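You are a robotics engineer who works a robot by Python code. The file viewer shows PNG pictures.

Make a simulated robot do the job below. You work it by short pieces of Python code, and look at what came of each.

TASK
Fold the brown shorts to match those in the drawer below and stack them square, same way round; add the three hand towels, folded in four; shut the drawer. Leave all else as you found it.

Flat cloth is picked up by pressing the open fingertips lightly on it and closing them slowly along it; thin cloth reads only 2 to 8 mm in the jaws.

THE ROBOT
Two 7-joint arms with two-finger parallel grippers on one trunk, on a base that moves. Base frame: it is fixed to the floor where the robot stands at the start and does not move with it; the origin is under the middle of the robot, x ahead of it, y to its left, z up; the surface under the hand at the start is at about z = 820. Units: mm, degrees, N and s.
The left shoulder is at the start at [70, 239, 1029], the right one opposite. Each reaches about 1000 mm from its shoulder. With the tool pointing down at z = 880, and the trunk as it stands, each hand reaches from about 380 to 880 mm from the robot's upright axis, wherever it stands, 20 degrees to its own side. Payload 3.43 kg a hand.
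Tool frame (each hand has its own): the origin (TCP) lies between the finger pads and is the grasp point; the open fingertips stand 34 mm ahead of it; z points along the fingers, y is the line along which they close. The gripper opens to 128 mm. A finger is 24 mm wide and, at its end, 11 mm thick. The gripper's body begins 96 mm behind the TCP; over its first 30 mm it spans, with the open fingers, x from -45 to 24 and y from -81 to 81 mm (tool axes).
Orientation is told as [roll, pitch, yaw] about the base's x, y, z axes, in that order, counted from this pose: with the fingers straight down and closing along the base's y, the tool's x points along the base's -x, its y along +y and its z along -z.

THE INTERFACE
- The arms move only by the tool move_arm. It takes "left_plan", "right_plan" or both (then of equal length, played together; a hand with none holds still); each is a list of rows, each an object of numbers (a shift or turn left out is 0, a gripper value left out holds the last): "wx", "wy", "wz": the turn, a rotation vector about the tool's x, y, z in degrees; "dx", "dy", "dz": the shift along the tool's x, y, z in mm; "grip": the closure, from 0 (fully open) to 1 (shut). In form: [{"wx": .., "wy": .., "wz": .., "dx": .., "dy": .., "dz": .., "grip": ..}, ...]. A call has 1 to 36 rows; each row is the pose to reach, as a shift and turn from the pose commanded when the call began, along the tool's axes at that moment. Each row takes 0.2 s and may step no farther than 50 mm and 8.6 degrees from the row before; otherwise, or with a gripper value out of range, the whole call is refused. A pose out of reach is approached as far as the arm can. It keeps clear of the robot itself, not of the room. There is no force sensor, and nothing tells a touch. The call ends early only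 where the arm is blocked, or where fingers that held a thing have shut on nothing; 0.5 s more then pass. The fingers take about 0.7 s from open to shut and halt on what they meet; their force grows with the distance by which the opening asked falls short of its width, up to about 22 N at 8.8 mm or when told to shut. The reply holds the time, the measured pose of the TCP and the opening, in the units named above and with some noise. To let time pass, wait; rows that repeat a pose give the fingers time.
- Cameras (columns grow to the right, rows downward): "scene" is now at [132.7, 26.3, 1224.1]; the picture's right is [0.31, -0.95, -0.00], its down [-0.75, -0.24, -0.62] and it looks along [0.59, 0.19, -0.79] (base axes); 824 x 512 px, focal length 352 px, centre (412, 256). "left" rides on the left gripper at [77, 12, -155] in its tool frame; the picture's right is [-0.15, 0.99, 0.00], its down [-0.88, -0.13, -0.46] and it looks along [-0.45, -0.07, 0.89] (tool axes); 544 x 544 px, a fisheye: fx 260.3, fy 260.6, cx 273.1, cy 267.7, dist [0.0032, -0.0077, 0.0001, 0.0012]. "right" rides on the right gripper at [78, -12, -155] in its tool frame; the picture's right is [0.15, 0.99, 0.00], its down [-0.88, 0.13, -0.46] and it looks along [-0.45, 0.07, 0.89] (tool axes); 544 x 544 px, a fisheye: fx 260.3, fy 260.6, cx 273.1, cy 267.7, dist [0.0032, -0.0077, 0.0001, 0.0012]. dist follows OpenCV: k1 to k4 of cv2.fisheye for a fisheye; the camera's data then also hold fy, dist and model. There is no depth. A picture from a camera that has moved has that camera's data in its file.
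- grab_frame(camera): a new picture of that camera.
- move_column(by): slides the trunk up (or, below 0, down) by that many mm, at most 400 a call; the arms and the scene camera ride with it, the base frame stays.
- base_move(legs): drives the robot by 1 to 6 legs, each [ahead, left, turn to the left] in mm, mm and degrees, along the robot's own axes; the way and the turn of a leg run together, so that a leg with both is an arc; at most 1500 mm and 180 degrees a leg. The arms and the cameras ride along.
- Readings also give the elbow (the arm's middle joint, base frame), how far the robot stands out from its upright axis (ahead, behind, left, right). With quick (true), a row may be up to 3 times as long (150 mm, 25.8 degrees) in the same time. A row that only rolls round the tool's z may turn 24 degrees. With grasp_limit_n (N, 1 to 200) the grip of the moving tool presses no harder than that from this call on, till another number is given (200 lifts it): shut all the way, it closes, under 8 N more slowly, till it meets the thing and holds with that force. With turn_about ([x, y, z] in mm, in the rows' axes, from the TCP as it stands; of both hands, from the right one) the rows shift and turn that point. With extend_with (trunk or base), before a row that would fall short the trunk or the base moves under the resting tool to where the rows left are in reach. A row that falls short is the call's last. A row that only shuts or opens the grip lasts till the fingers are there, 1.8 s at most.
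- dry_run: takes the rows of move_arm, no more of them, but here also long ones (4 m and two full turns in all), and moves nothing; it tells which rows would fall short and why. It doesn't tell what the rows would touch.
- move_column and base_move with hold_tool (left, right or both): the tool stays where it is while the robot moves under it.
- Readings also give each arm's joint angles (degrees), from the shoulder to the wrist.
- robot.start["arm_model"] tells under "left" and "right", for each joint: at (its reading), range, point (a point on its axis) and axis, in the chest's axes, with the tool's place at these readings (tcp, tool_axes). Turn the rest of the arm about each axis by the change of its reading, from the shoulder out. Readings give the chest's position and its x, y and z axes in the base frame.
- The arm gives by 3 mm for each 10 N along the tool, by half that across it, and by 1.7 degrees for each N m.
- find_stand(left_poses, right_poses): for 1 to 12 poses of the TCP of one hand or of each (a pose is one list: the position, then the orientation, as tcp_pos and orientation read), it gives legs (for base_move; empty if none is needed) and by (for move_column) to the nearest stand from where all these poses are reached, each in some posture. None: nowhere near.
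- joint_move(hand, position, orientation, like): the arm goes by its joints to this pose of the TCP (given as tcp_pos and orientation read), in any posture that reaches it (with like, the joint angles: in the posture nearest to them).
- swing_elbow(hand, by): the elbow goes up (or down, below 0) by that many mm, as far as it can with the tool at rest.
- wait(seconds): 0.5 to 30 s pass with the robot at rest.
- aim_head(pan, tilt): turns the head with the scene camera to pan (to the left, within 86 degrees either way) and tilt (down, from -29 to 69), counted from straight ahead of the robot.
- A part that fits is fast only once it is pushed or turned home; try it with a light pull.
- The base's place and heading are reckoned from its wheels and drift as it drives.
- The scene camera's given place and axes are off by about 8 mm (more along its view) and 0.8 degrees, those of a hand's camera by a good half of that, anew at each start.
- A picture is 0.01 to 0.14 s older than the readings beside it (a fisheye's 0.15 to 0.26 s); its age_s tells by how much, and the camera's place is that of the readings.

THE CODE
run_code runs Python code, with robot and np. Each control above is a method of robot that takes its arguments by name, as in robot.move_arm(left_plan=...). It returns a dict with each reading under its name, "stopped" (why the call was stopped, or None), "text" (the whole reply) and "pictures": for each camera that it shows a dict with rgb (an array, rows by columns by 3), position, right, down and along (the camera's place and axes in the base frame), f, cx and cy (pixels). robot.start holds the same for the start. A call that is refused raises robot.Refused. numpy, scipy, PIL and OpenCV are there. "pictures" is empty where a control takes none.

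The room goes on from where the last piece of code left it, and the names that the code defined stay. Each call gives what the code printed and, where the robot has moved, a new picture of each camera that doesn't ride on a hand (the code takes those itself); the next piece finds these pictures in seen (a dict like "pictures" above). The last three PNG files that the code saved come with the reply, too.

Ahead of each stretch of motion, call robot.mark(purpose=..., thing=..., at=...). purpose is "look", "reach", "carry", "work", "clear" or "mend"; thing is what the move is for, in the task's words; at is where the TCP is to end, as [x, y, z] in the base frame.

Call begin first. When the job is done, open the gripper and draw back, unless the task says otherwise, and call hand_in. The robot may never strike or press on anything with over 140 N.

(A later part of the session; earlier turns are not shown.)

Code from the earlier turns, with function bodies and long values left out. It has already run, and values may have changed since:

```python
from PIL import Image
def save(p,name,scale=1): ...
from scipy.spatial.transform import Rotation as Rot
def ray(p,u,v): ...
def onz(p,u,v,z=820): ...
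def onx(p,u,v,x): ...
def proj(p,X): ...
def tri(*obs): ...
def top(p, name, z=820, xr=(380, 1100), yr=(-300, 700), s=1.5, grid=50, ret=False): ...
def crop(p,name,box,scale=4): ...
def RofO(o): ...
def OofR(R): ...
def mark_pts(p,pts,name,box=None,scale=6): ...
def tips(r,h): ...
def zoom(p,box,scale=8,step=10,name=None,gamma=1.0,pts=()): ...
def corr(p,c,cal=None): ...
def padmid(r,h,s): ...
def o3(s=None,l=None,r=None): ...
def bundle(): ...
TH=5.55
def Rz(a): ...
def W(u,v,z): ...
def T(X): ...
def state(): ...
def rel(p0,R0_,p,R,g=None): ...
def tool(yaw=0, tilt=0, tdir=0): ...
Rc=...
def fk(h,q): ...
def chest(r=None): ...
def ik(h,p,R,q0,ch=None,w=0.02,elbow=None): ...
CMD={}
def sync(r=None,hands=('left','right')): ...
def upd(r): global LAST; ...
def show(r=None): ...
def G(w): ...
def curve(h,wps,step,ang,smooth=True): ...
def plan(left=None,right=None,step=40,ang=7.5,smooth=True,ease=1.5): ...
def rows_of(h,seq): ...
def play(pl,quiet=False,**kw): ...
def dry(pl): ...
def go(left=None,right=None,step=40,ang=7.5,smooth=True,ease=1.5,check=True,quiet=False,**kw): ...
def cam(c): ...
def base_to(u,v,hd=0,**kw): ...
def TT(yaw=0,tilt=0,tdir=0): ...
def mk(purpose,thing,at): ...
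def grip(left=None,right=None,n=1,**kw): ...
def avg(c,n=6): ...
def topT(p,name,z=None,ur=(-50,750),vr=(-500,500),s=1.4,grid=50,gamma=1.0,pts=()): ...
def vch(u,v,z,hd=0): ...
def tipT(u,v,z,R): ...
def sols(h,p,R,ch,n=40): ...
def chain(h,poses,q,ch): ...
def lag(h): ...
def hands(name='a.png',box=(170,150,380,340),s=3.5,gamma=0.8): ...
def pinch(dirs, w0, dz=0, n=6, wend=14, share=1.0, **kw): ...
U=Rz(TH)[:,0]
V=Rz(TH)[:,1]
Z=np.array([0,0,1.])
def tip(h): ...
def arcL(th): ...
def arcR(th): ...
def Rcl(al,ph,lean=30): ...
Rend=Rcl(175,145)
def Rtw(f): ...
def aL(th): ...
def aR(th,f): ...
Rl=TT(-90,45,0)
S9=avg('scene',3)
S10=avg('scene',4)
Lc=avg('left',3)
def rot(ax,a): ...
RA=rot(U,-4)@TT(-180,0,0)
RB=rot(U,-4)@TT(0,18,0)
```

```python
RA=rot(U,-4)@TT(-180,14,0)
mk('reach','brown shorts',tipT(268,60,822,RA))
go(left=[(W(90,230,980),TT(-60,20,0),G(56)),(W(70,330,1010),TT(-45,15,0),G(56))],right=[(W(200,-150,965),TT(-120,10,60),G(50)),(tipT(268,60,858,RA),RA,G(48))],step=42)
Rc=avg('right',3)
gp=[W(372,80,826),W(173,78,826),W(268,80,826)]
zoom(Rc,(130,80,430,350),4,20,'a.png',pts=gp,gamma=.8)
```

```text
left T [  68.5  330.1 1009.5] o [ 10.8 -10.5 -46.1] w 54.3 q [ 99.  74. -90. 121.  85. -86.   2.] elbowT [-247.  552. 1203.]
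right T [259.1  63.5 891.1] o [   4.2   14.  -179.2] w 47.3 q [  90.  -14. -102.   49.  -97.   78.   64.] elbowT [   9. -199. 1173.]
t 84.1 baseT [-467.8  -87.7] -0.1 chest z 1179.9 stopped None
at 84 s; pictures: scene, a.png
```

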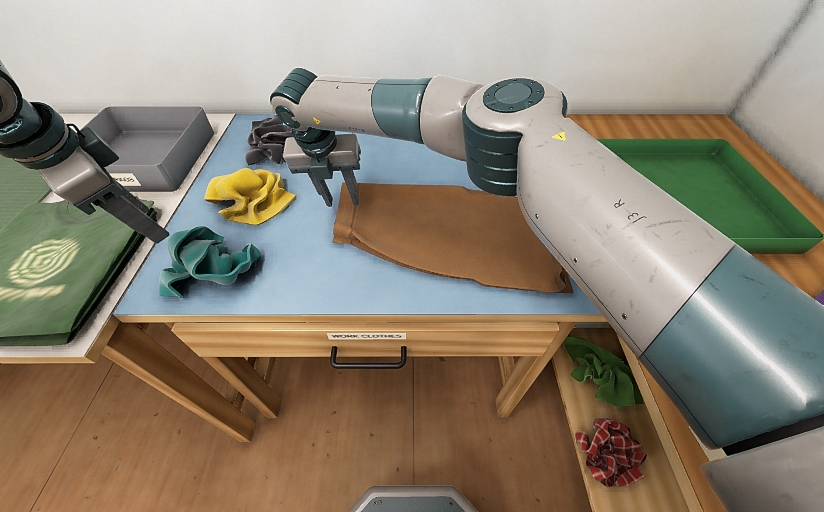

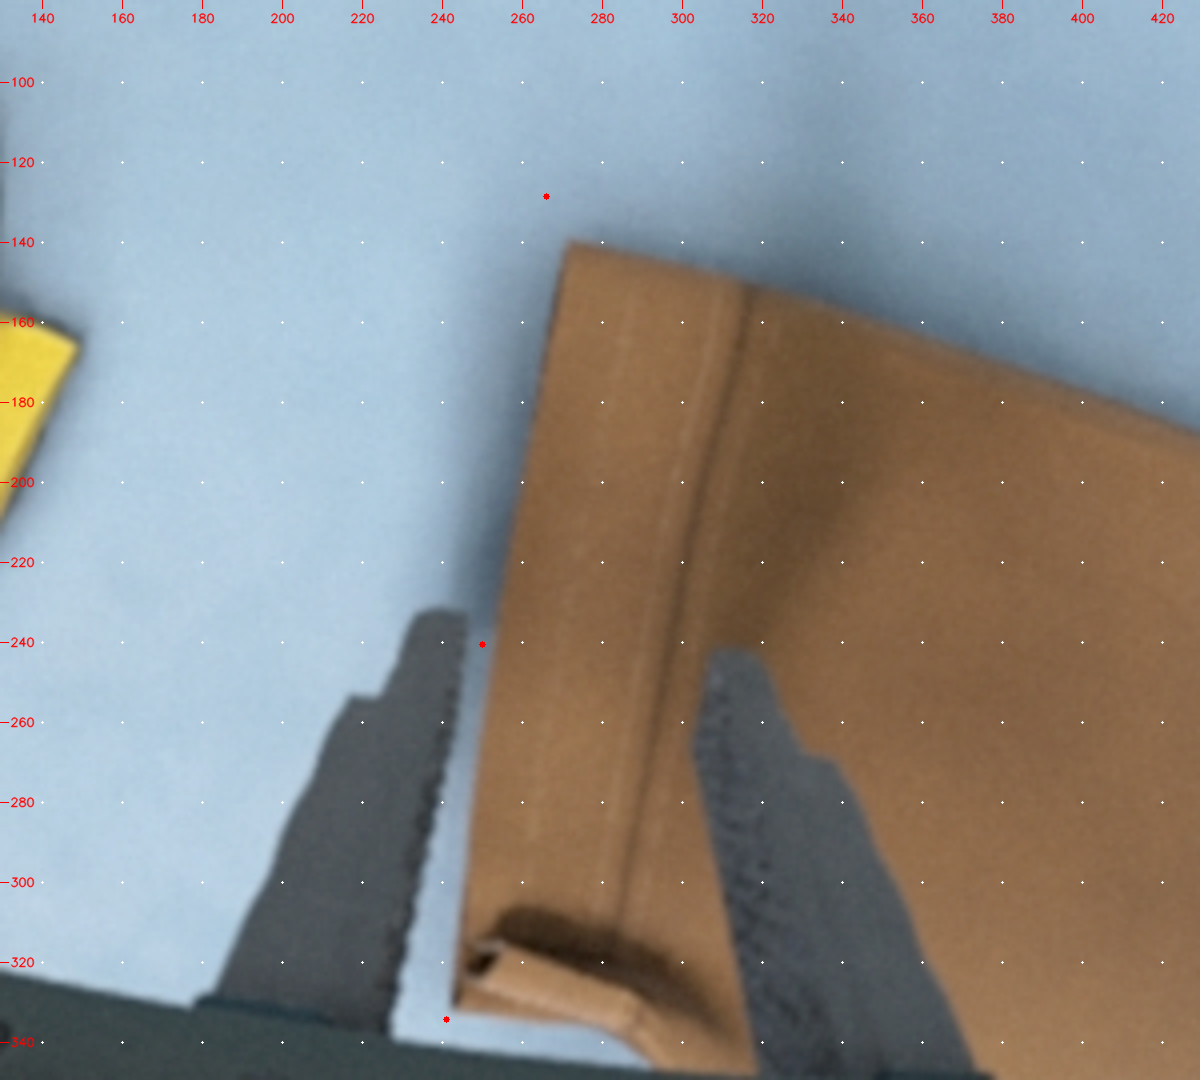

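```python
S11=avg('scene',4)
for n,a,b in[('ear top',(S10,333,221.7),(Rc,254,315)),('ear base',(S10,332,235),(Rc,250,325)),('bottom corner',(S10,330.7,241.3),(Rc,243,331)),('far corner',(S10,340.7,181.7),(Rc,272,140))]:
    Y,e=tri(a,b);print(n,T(Y),e)
Lc=avg('left',3)
zoom(Rc,(225,285,325,355),9,10,'a.png',gamma=.8);zoom(S11,(320,200,380,260),12,5,'b.png',gamma=.8);save(Lc,'c.png',2)
```

```text
ear top [206.7  71.6 851.2] [1.8, 1.8]
ear base [186.7  73.4 831.7] [2.8, 2.8]
bottom corner [175.6  77.6 823.6] [1.2, 1.2]
far corner [357.9  75.9 838.1] [1.9, 1.9]
at 84 s; pictures: a.png, b.png, c.png
```

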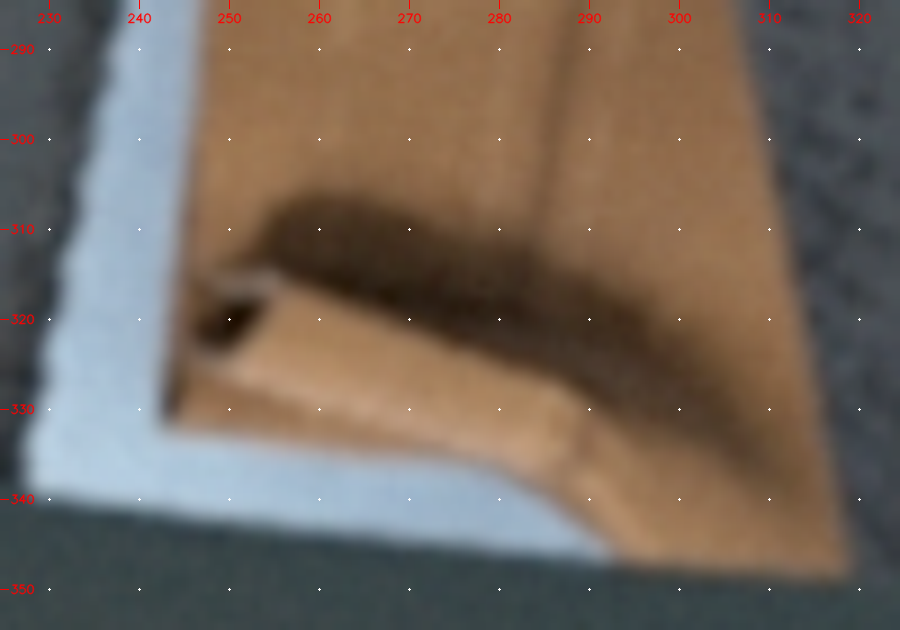

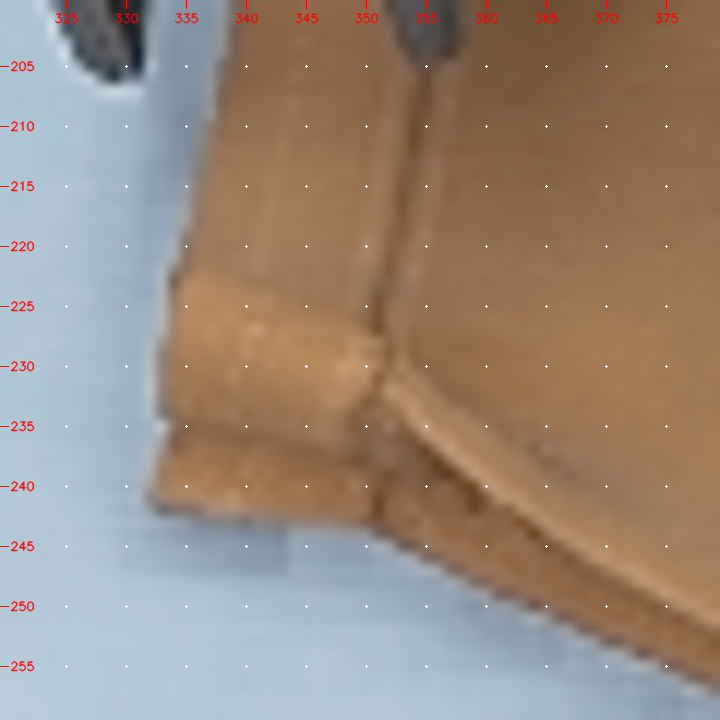

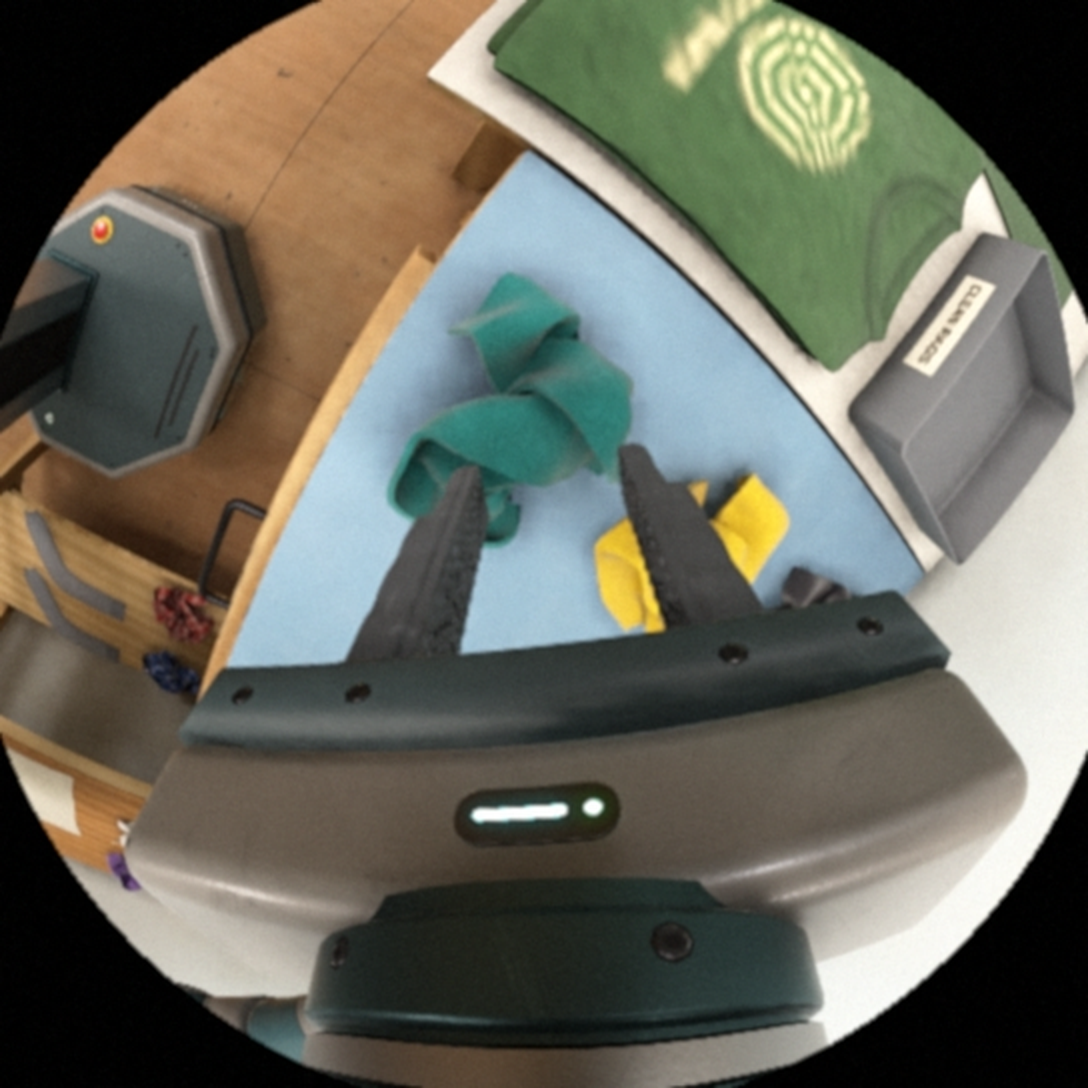

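```python
mk('mend','brown shorts',tipT(196,83,829,RA))
go(right=[(tipT(218,83,860,RA),),(tipT(207,83,838,RA),),(tipT(198,83,828,RA),)],step=22,quiet=True);print(lag('right'))
mk('reach','brown shorts',tipT(268,58,824,RA))
go(right=[(tipT(200,82,848,RA),),(tipT(266,58,848,RA),)],step=22,quiet=True)
Rc=avg('right',3);S11=avg('scene',4)
zoom(Rc,(170,100,400,350),4,20,'a.png',pts=[W(358,76,838),W(175,77,824)],gamma=.8);zoom(S11,(320,170,400,260),10,5,'b.png',gamma=.8)
```

```text
[-1.4  0.7 -0. ]
at 88 s; pictures: scene, a.png, b.png
```

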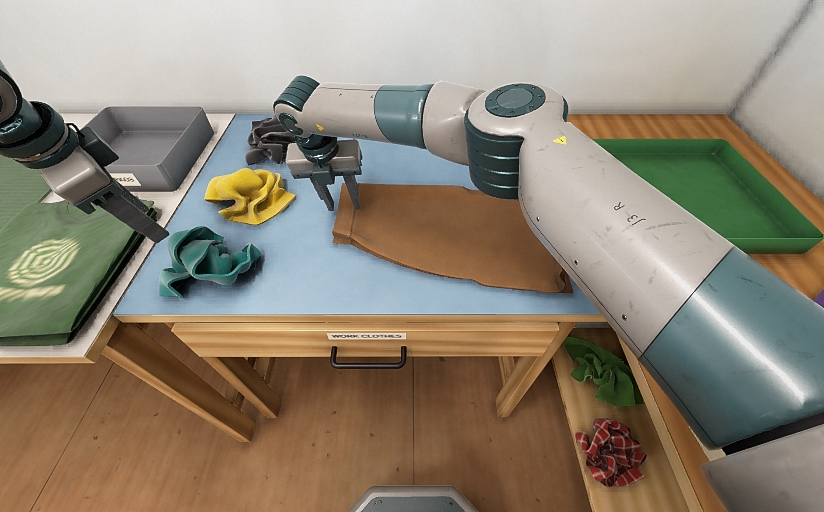

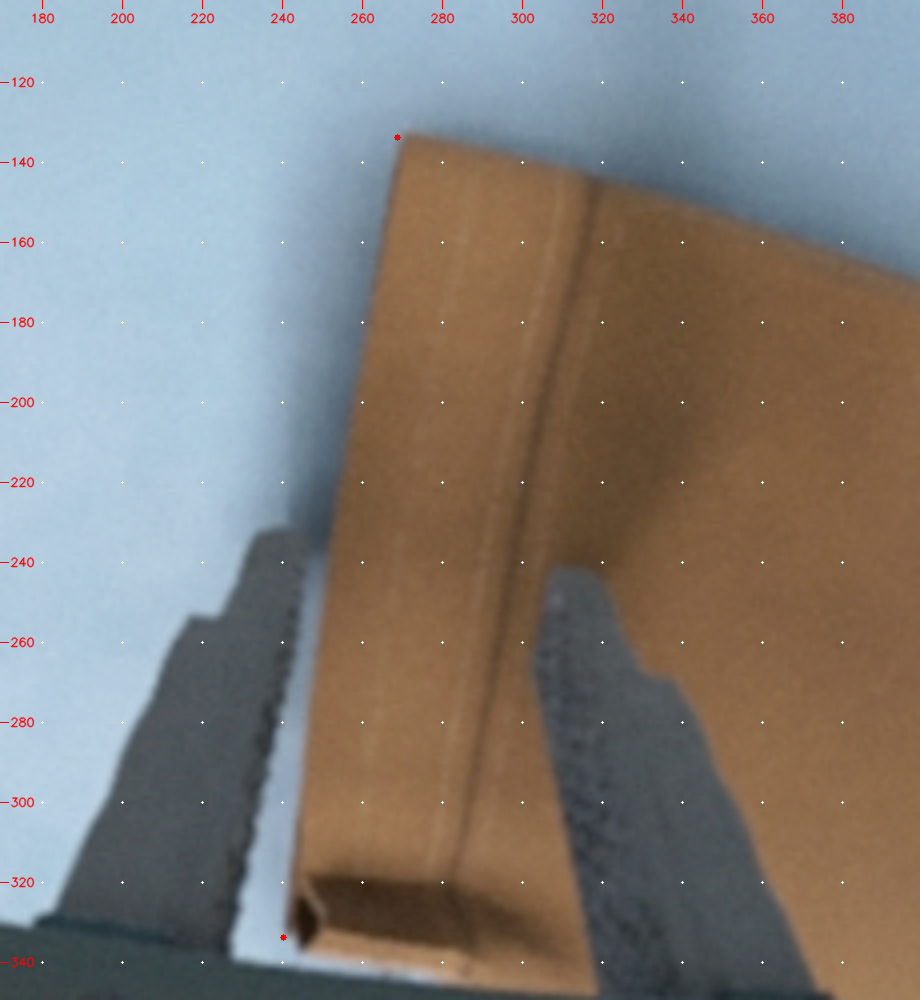

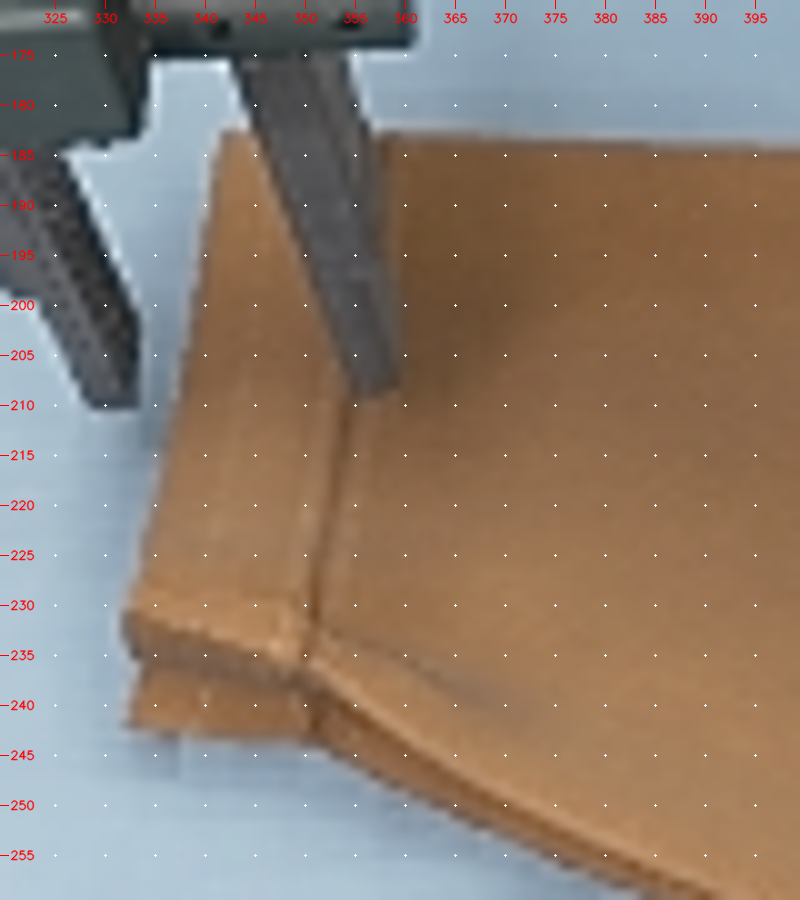

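```python
go(right=[(tipT(266,57,823.5,RA),)],step=15,quiet=True);print(lag('right'))
mk('work','brown shorts',tipT(262,30,870,RA))
pinch({'right':-V},48,dz=0.5,n=5);show();Rc0=cam('right')
go(right=[(CMD['right'][0]+50*Z-12*V,)],step=20)
Rc=avg('right',3);S11=avg('scene',4)
Image.fromarray(np.hstack([zoom(Rc0,(170,100,400,350),3.2,0,gamma=.8),zoom(Rc,(170,100,400,350),3.2,0,gamma=.8)])).save('a.png');zoom(S11,(300,150,440,270),8,0,'b.png',gamma=.8)
```

```text
[-1.2  0.9  2.6]
left T [  68.6  330.2 1010. ] o [ 10.8 -10.5 -46.2] w 54.3 q [ 99.  74. -90. 121.  85. -86.   2.] elbowT [-247.  552. 1203.]
right T [256.8  40.2 860.4] o [   4.1   14.4 -179.1] w 7.0 q [  88.  -10. -104.   54.  -99.   75.   66.] elbowT [  16. -227. 1158.]
t 90.4 baseT [-467.8  -87.7] -0.1 chest z 1180.0 stopped None
left T [  68.9  330.2 1010.1] o [ 10.8 -10.5 -46.2] w 54.3 q [ 99.  74. -90. 121.  85. -86.   2.] elbowT [-247.  552. 1203.]
right T [257.1  25.9 906.6] o [   4.2   14.2 -179.2] w 5.2 q [  92.   -7. -102.   58.  -97.   78.   67.] elbowT [  20. -246. 1188.]
t 91.8 baseT [-467.8  -87.7] -0.1 chest z 1179.9 stopped None
at 92 s; pictures: scene, a.png, b.png
```

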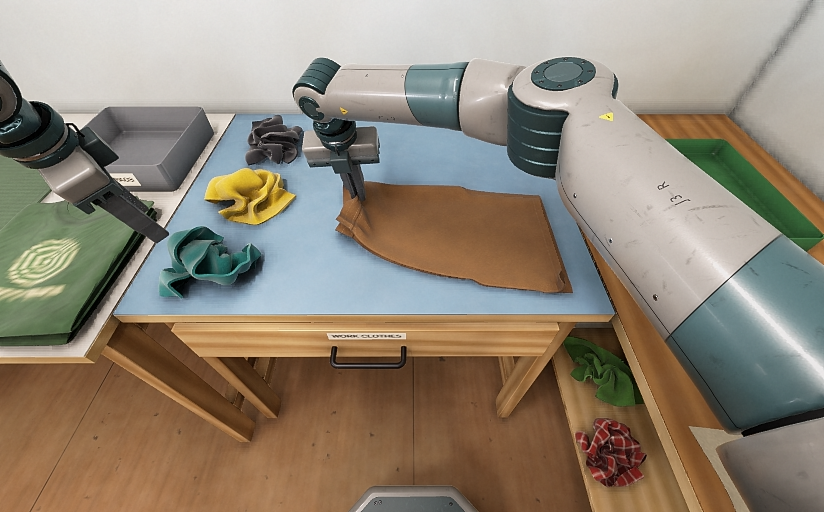

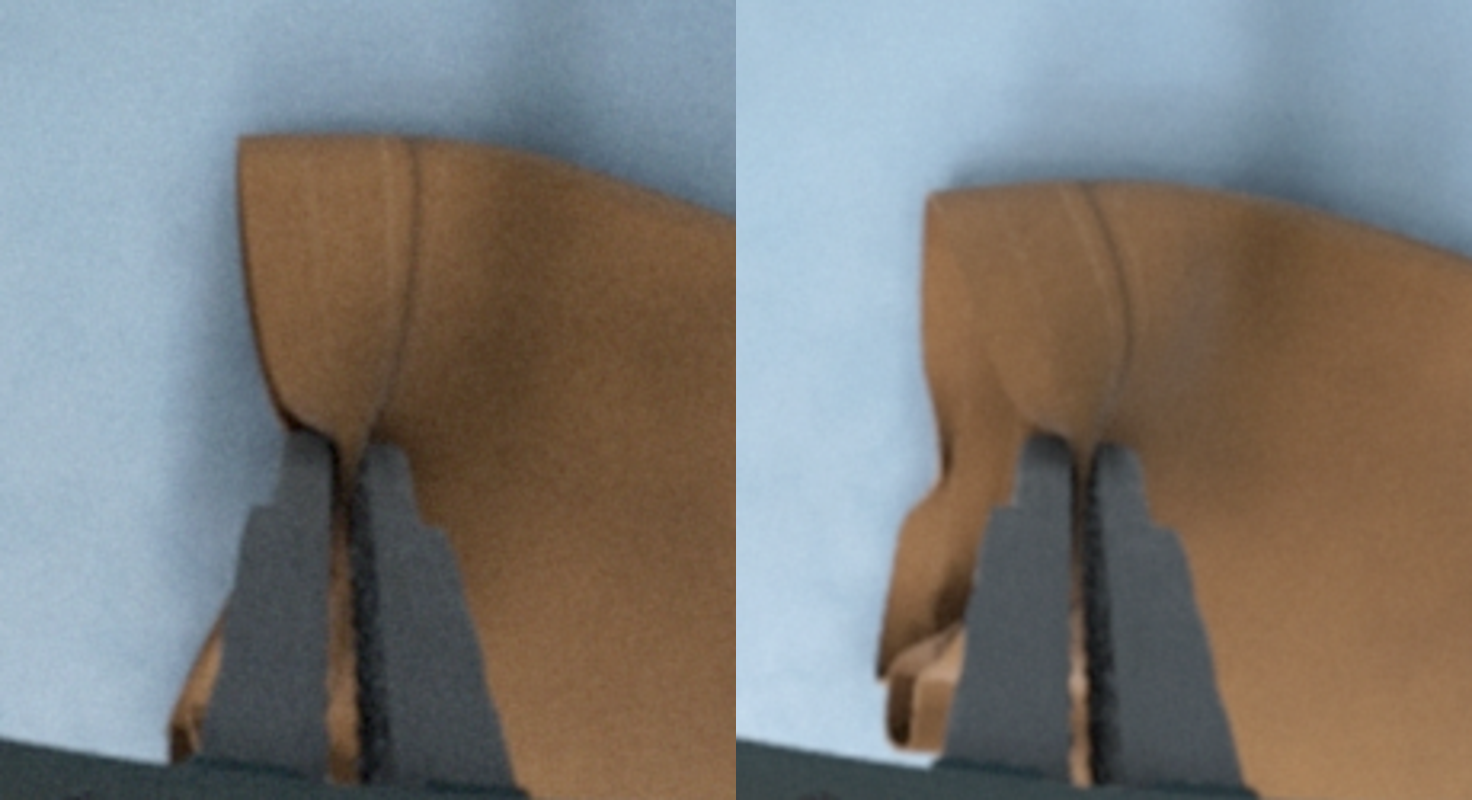

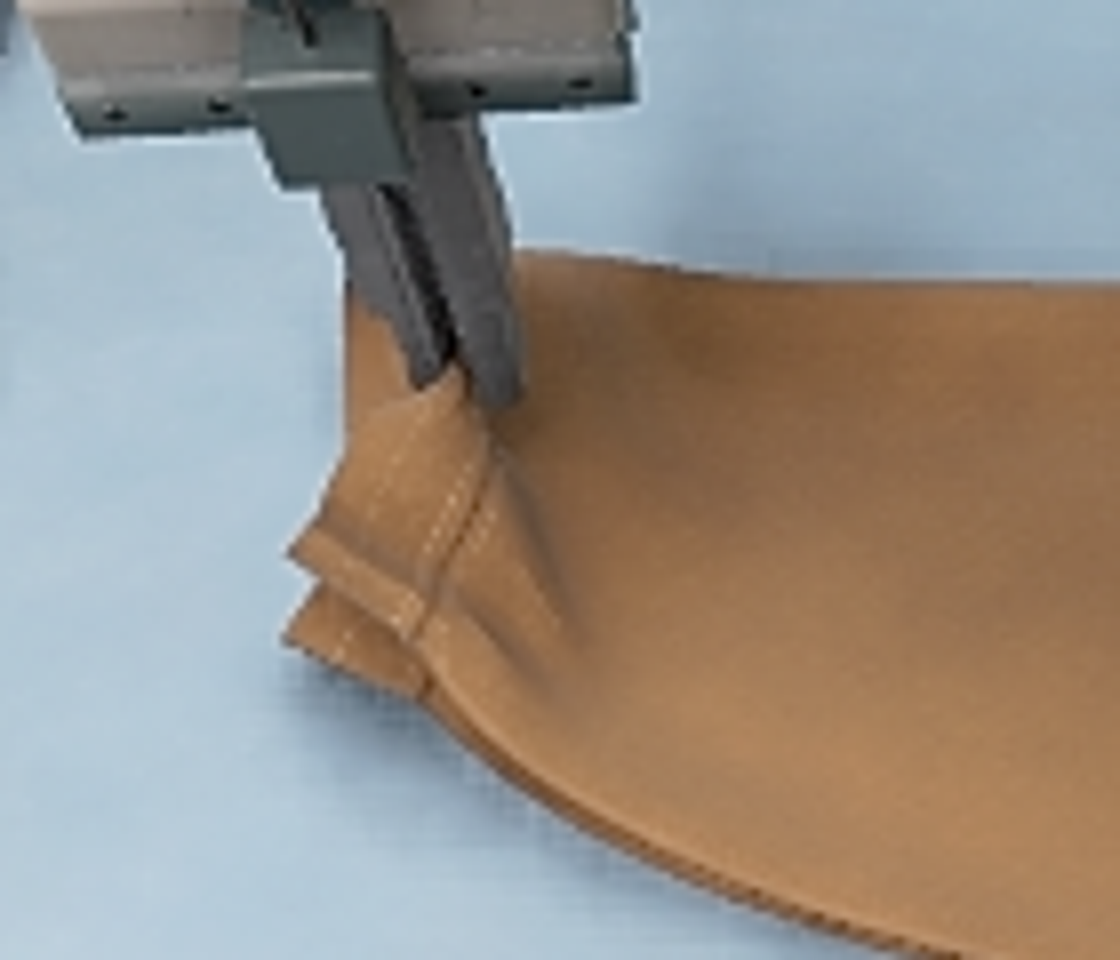

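```python
RA=TT(-180,12,0)
mk('mend','brown shorts',tipT(262,34,824,RA))
go(right=[(tipT(265,40,838,RA),RA,1.0),(tipT(265,44,840,RA),RA,G(40)),(tipT(262,36,858,RA),RA,G(76))],step=20,quiet=True)
Rc=avg('right',3);S11=avg('scene',4)
zoom(Rc,(170,100,400,350),4,20,'a.png',pts=[W(358,76,838),W(175,77,824),W(262,76,826)],gamma=.8);zoom(S11,(300,150,440,270),8,0,'b.png',gamma=.8)
```

```text
at 94 s; pictures: scene, a.png, b.png
```

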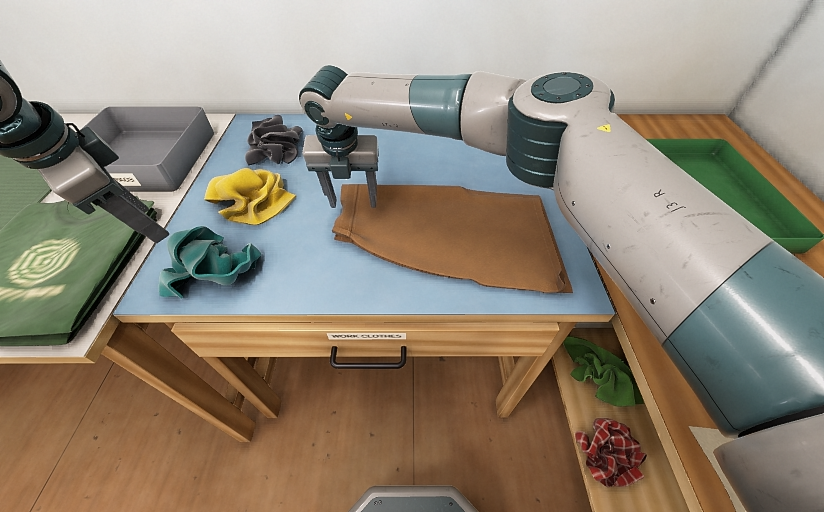

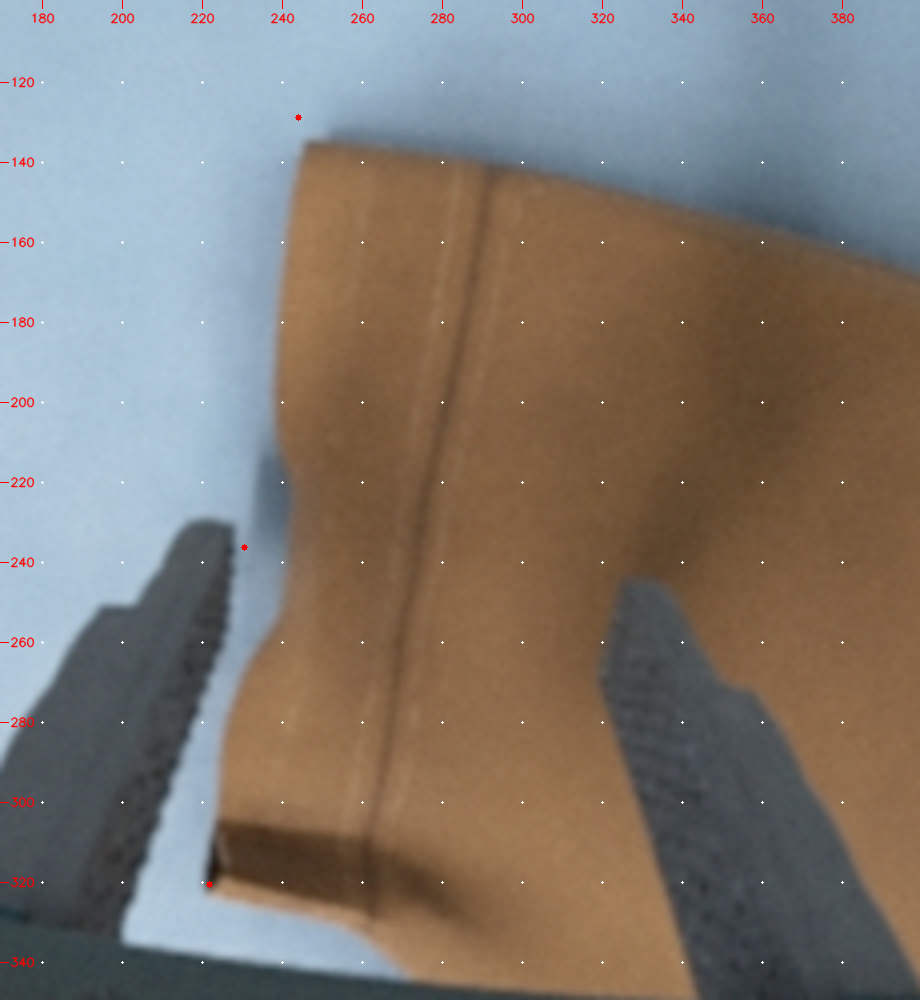

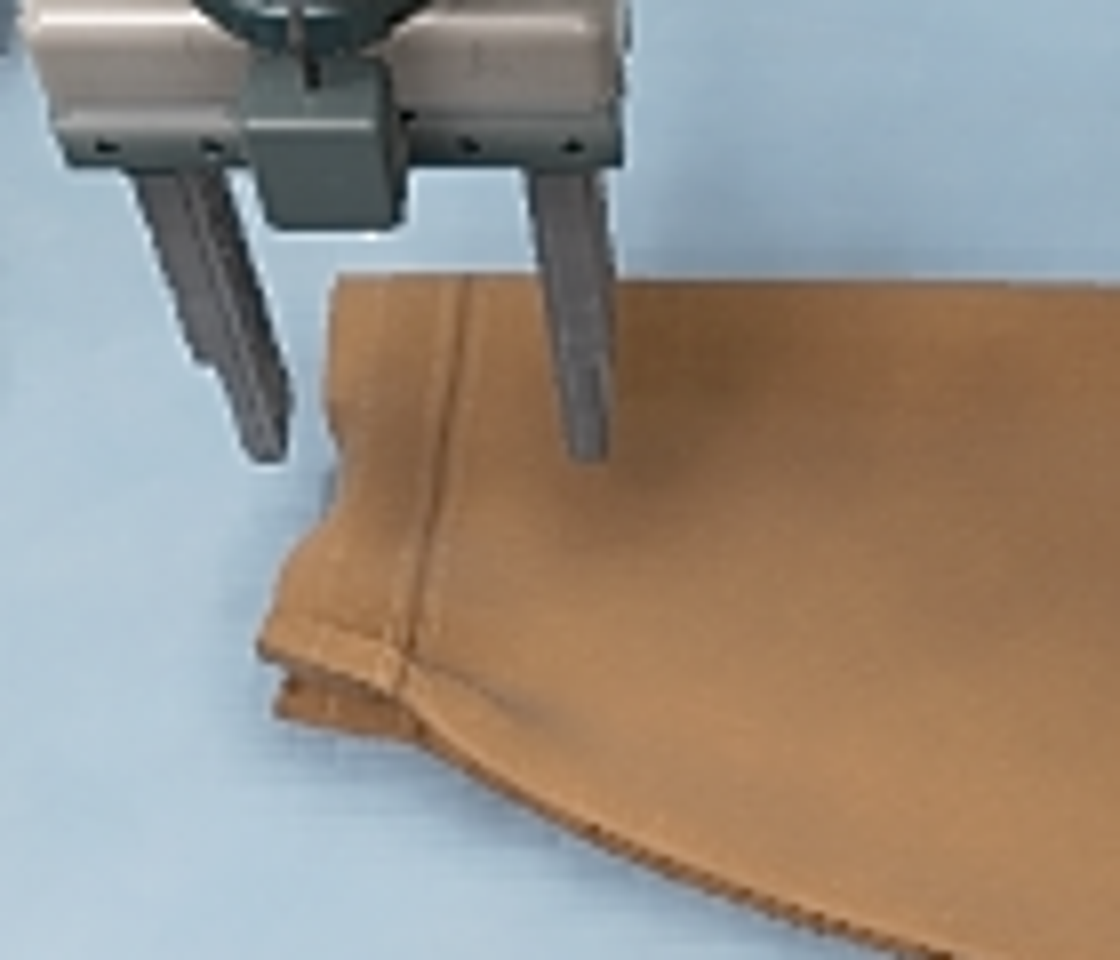

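```python
go(right=[(tipT(263,32,822.5,RA),)],step=15,quiet=True);print(lag('right'))
mk('work','brown shorts',tipT(263,-15,875,RA))
pinch({'right':-V},76,dz=0.5,n=8);show();Rc0=cam('right')
go(right=[(CMD['right'][0]+55*Z-12*V,)],step=20)
Rc=avg('right',3);S11=avg('scene',4)
Image.fromarray(np.hstack([zoom(Rc0,(170,100,400,350),3.2,0,gamma=.8),zoom(Rc,(170,100,400,350),3.2,0,gamma=.8)])).save('a.png');zoom(S11,(300,150,440,270),8,0,'b.png',gamma=.8)
```

```text
[-1.3  0.8  3.4]
left T [  68.6  330.4 1010. ] o [ 10.8 -10.5 -46.2] w 54.3 q [ 99.  74. -90. 121.  85. -86.   2.] elbowT [-247.  552. 1203.]
right T [254.8  -1.7 859.5] o [   0.    12.3 -179.8] w 12.0 q [  88.   -2. -102.   63.  -98.   73.   66.] elbowT [  27. -287. 1158.]
t 97.1 baseT [-467.8  -87.7] -0.1 chest z 1180.0 stopped None
left T [  69.   330.3 1010. ] o [ 10.8 -10.5 -46.1] w 54.3 q [ 99.  74. -90. 121.  85. -86.   2.] elbowT [-247.  552. 1203.]
right T [254.9 -14.8 910.9] o [   0.3   12.2 -179.7] w 11.4 q [  92.    1. -100.   66.  -96.   77.   67.] elbowT [  28. -303. 1190.]
t 98.7 baseT [-467.8  -87.7] -0.1 chest z 1179.9 stopped None
at 99 s; pictures: scene, a.png, b.png
```

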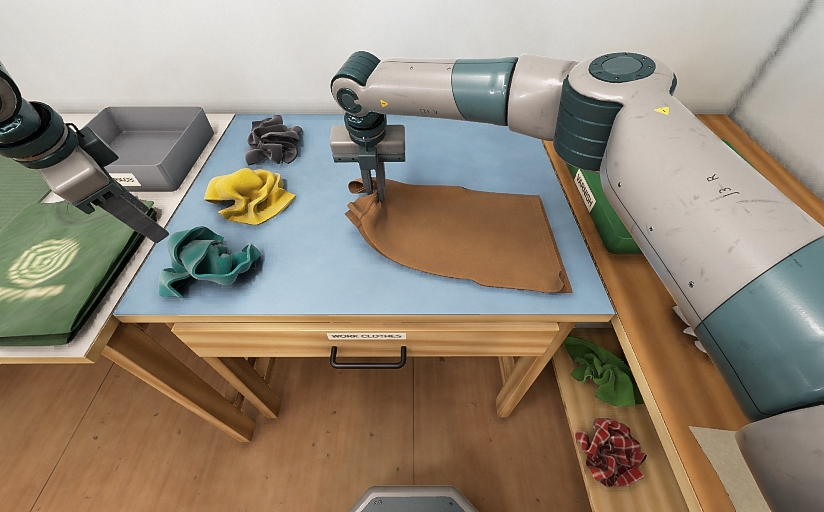

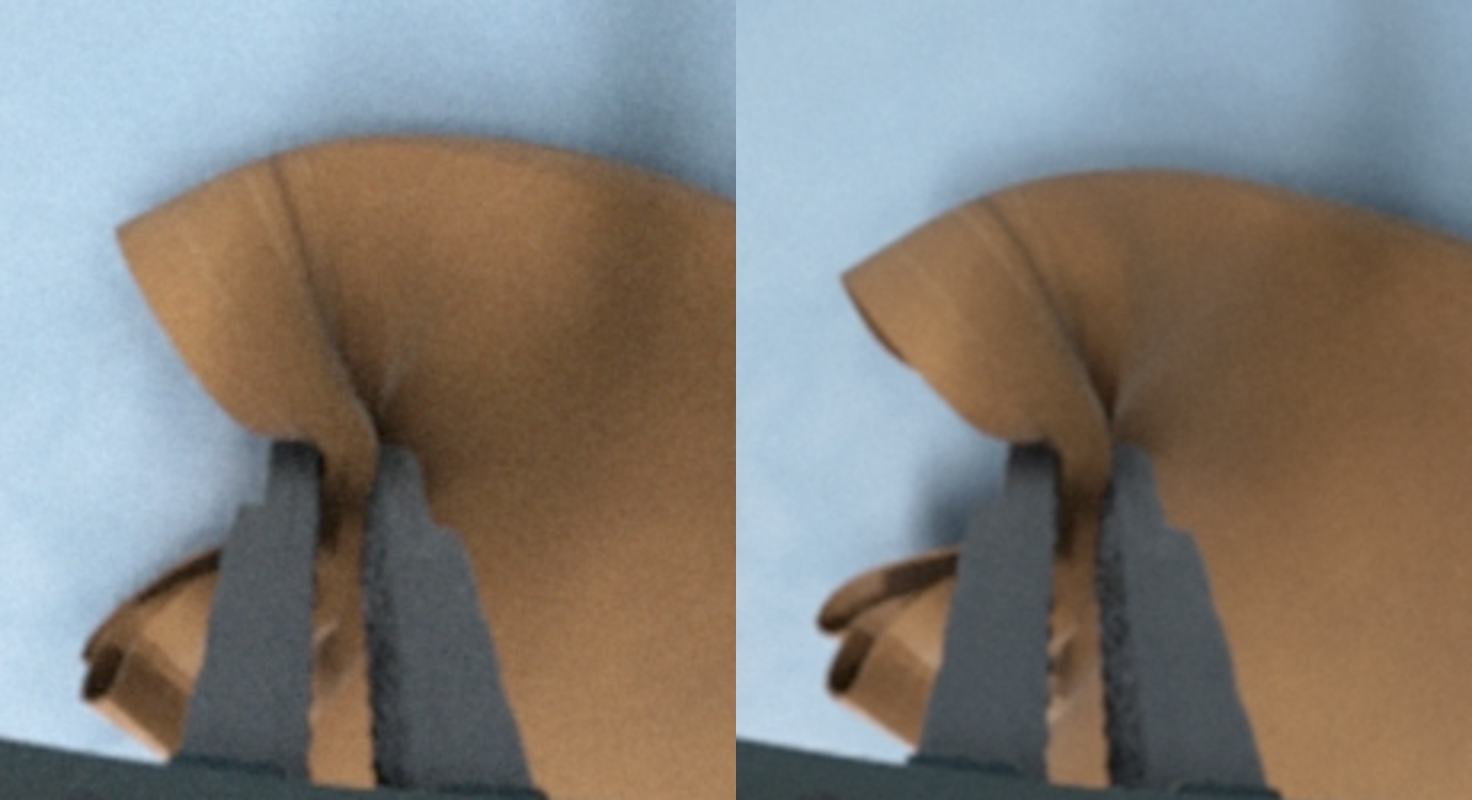

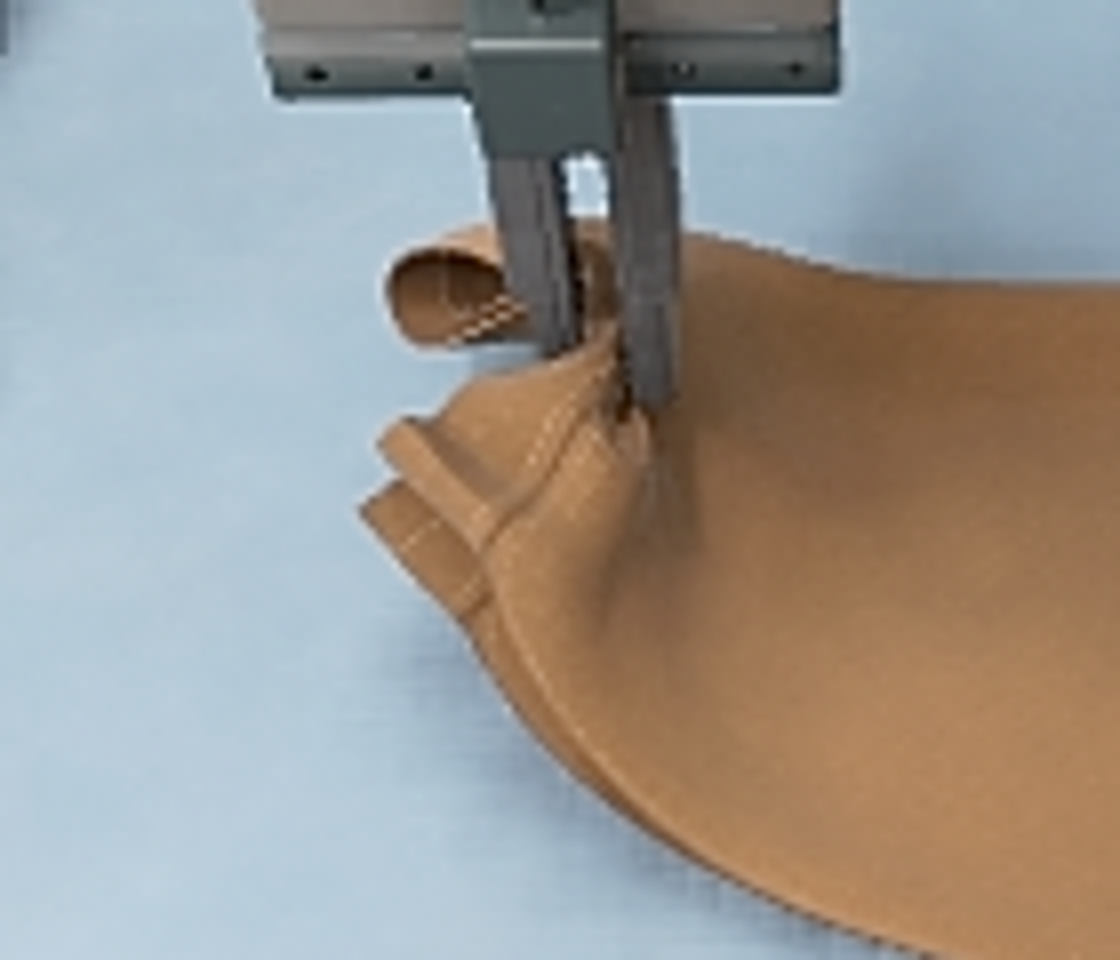

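```python
def a2(th,lean):
    a=np.radians(th);R=rot(U,lean)@TT(-180,12,0);return (tipT(263-8*th/180,-194+190*np.cos(a),835+160*np.sin(a),R),R)
print((Rz(-TH)@a2(90,40)[1])[:,2]*100)
mk('work','brown shorts',a2(160,55)[0])
go(right=[a2(45,20),a2(70,40),a2(95,58),a2(120,65),a2(145,62)],step=30)
Rc=avg('right',3);S11=avg('scene',4);Lc=avg('left',3)
zoom(Rc,(100,80,460,380),3.2,0,'a.png',gamma=.8);zoom(S11,(400,110,680,320),4.5,0,'b.png',gamma=.8)
print('tray rim',[T(onz(S10,*uv,z)).round() for uv in[(607,236),(563,147)] for z in(860,875,890)],T(onz(S10,607,252,820)))
```

```text
[ 20.8  62.9 -74.9]
left T [  68.9  329.4 1010.3] o [ 10.8 -10.5 -46.2] w 54.3 q [100.  74. -91. 121.  85. -85.   2.] elbowT [-248.  552. 1204.]
right T [ 248.7 -378.5  942.5] o [-62.3   5.5 169.3] w 11.2 q [ 62.  51. -60.  72. -50.  65.   9.] elbowT [-137. -644. 1057.]
t 103.3 baseT [-467.8  -87.7] -0.1 chest z 1179.3 stopped None
tray rim [array([ 151., -484.,  860.]), array([ 137., -473.,  875.]), array([ 123., -462.,  890.]), array([ 464., -485.,  860.]), array([ 441., -473.,  875.]), array([ 418., -462.,  890.])] [ 142.7 -498.5  820. ]
at 103 s; pictures: scene, a.png, b.png
```

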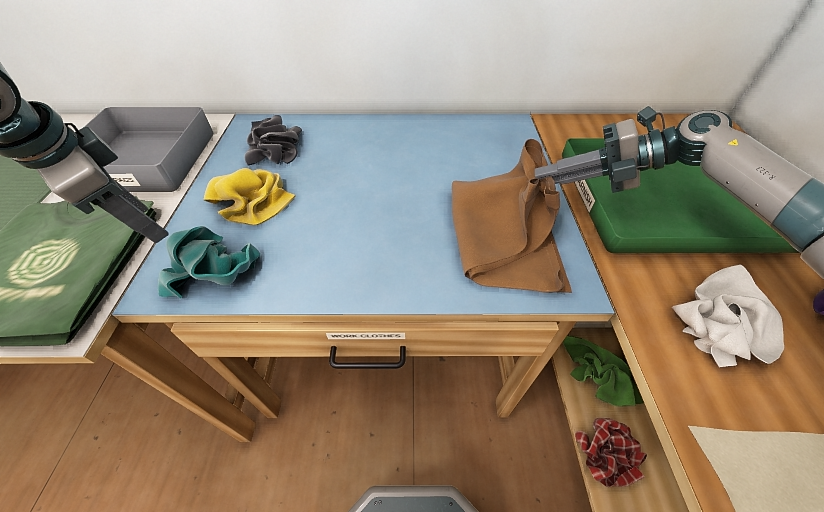

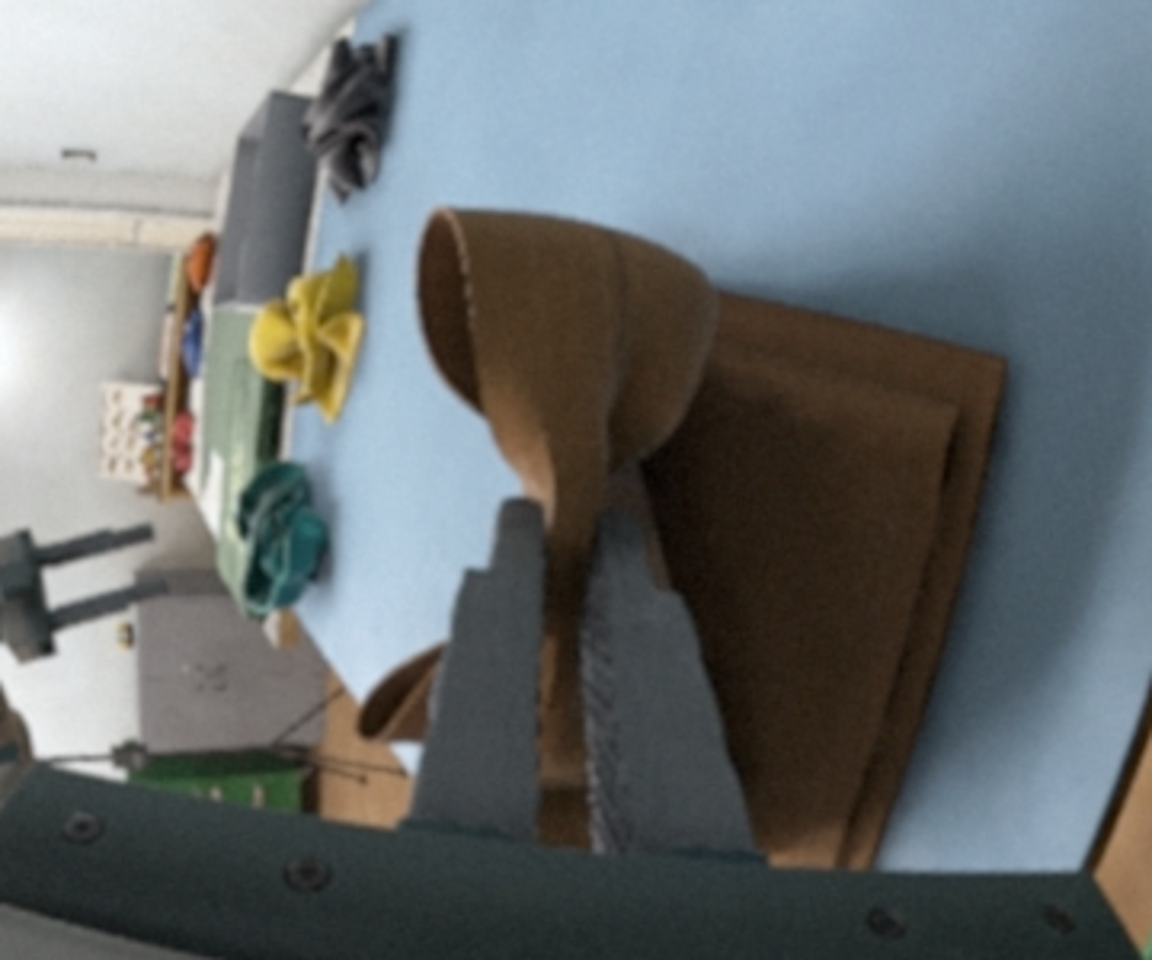

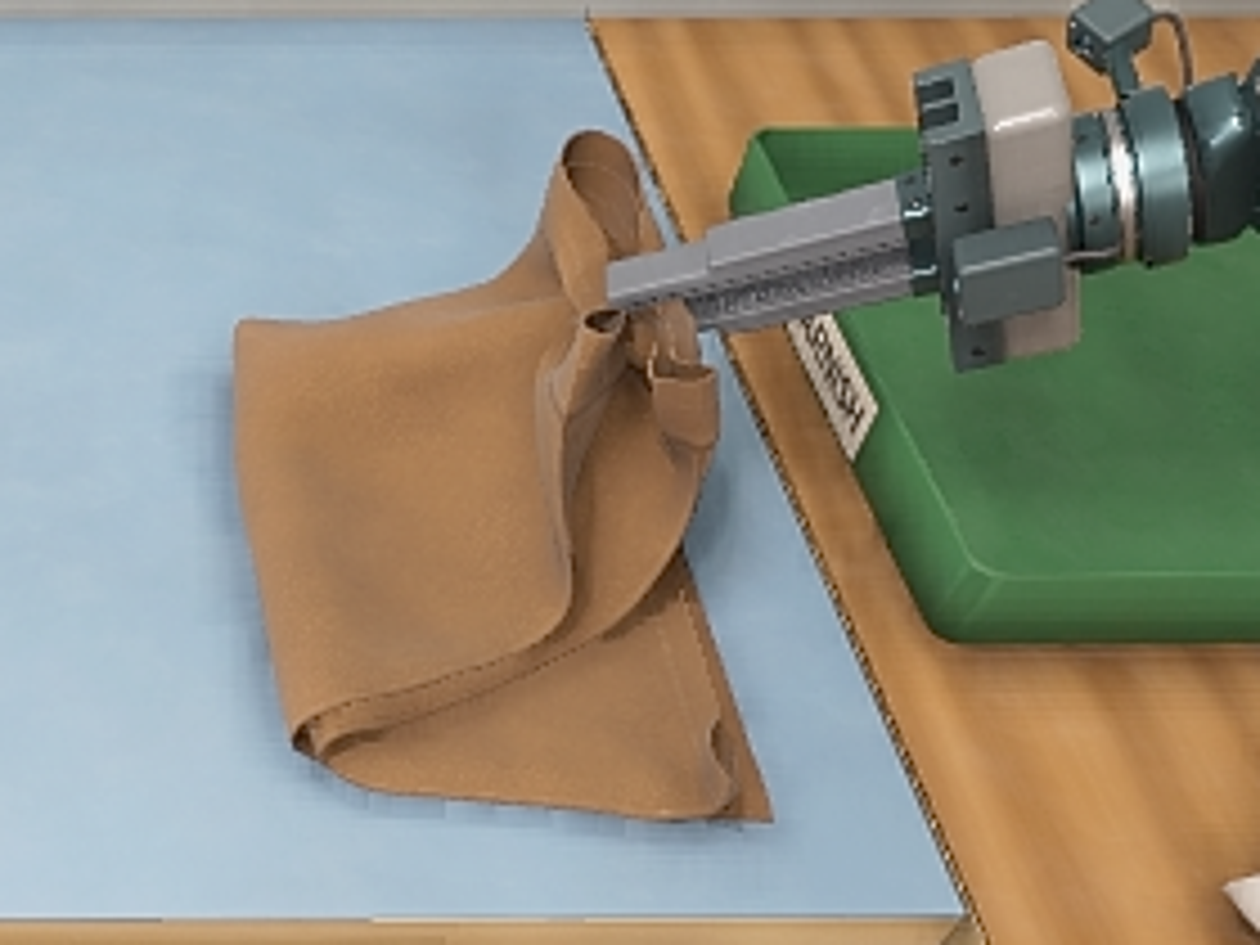

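```python
Rf=rot(U,55)@TT(-180,12,0)
go(right=[(tipT(255,-381,880,Rf),Rf)],step=20)
Rc=avg('right',3);S11=avg('scene',4)
zoom(Rc,(100,80,460,380),3.2,0,'a.png',gamma=.8);topT(S11,'b.png',z=832,ur=(-20,500),vr=(-600,-100),s=2)
```

```text
left T [  68.9  329.4 1010.3] o [ 10.8 -10.5 -46.2] w 54.3 q [100.  74. -91. 121.  85. -85.   2.] elbowT [-248.  552. 1204.]
right T [ 247.8 -407.5  899.2] o [-55.5   6.7 170.2] w 11.2 q [ 62.  51. -63.  69. -55.  66.   7.] elbowT [-139. -645. 1056.]
t 104.7 baseT [-467.8  -87.7] -0.1 chest z 1179.3 stopped None
at 108 s; pictures: scene, a.png, b.png
```

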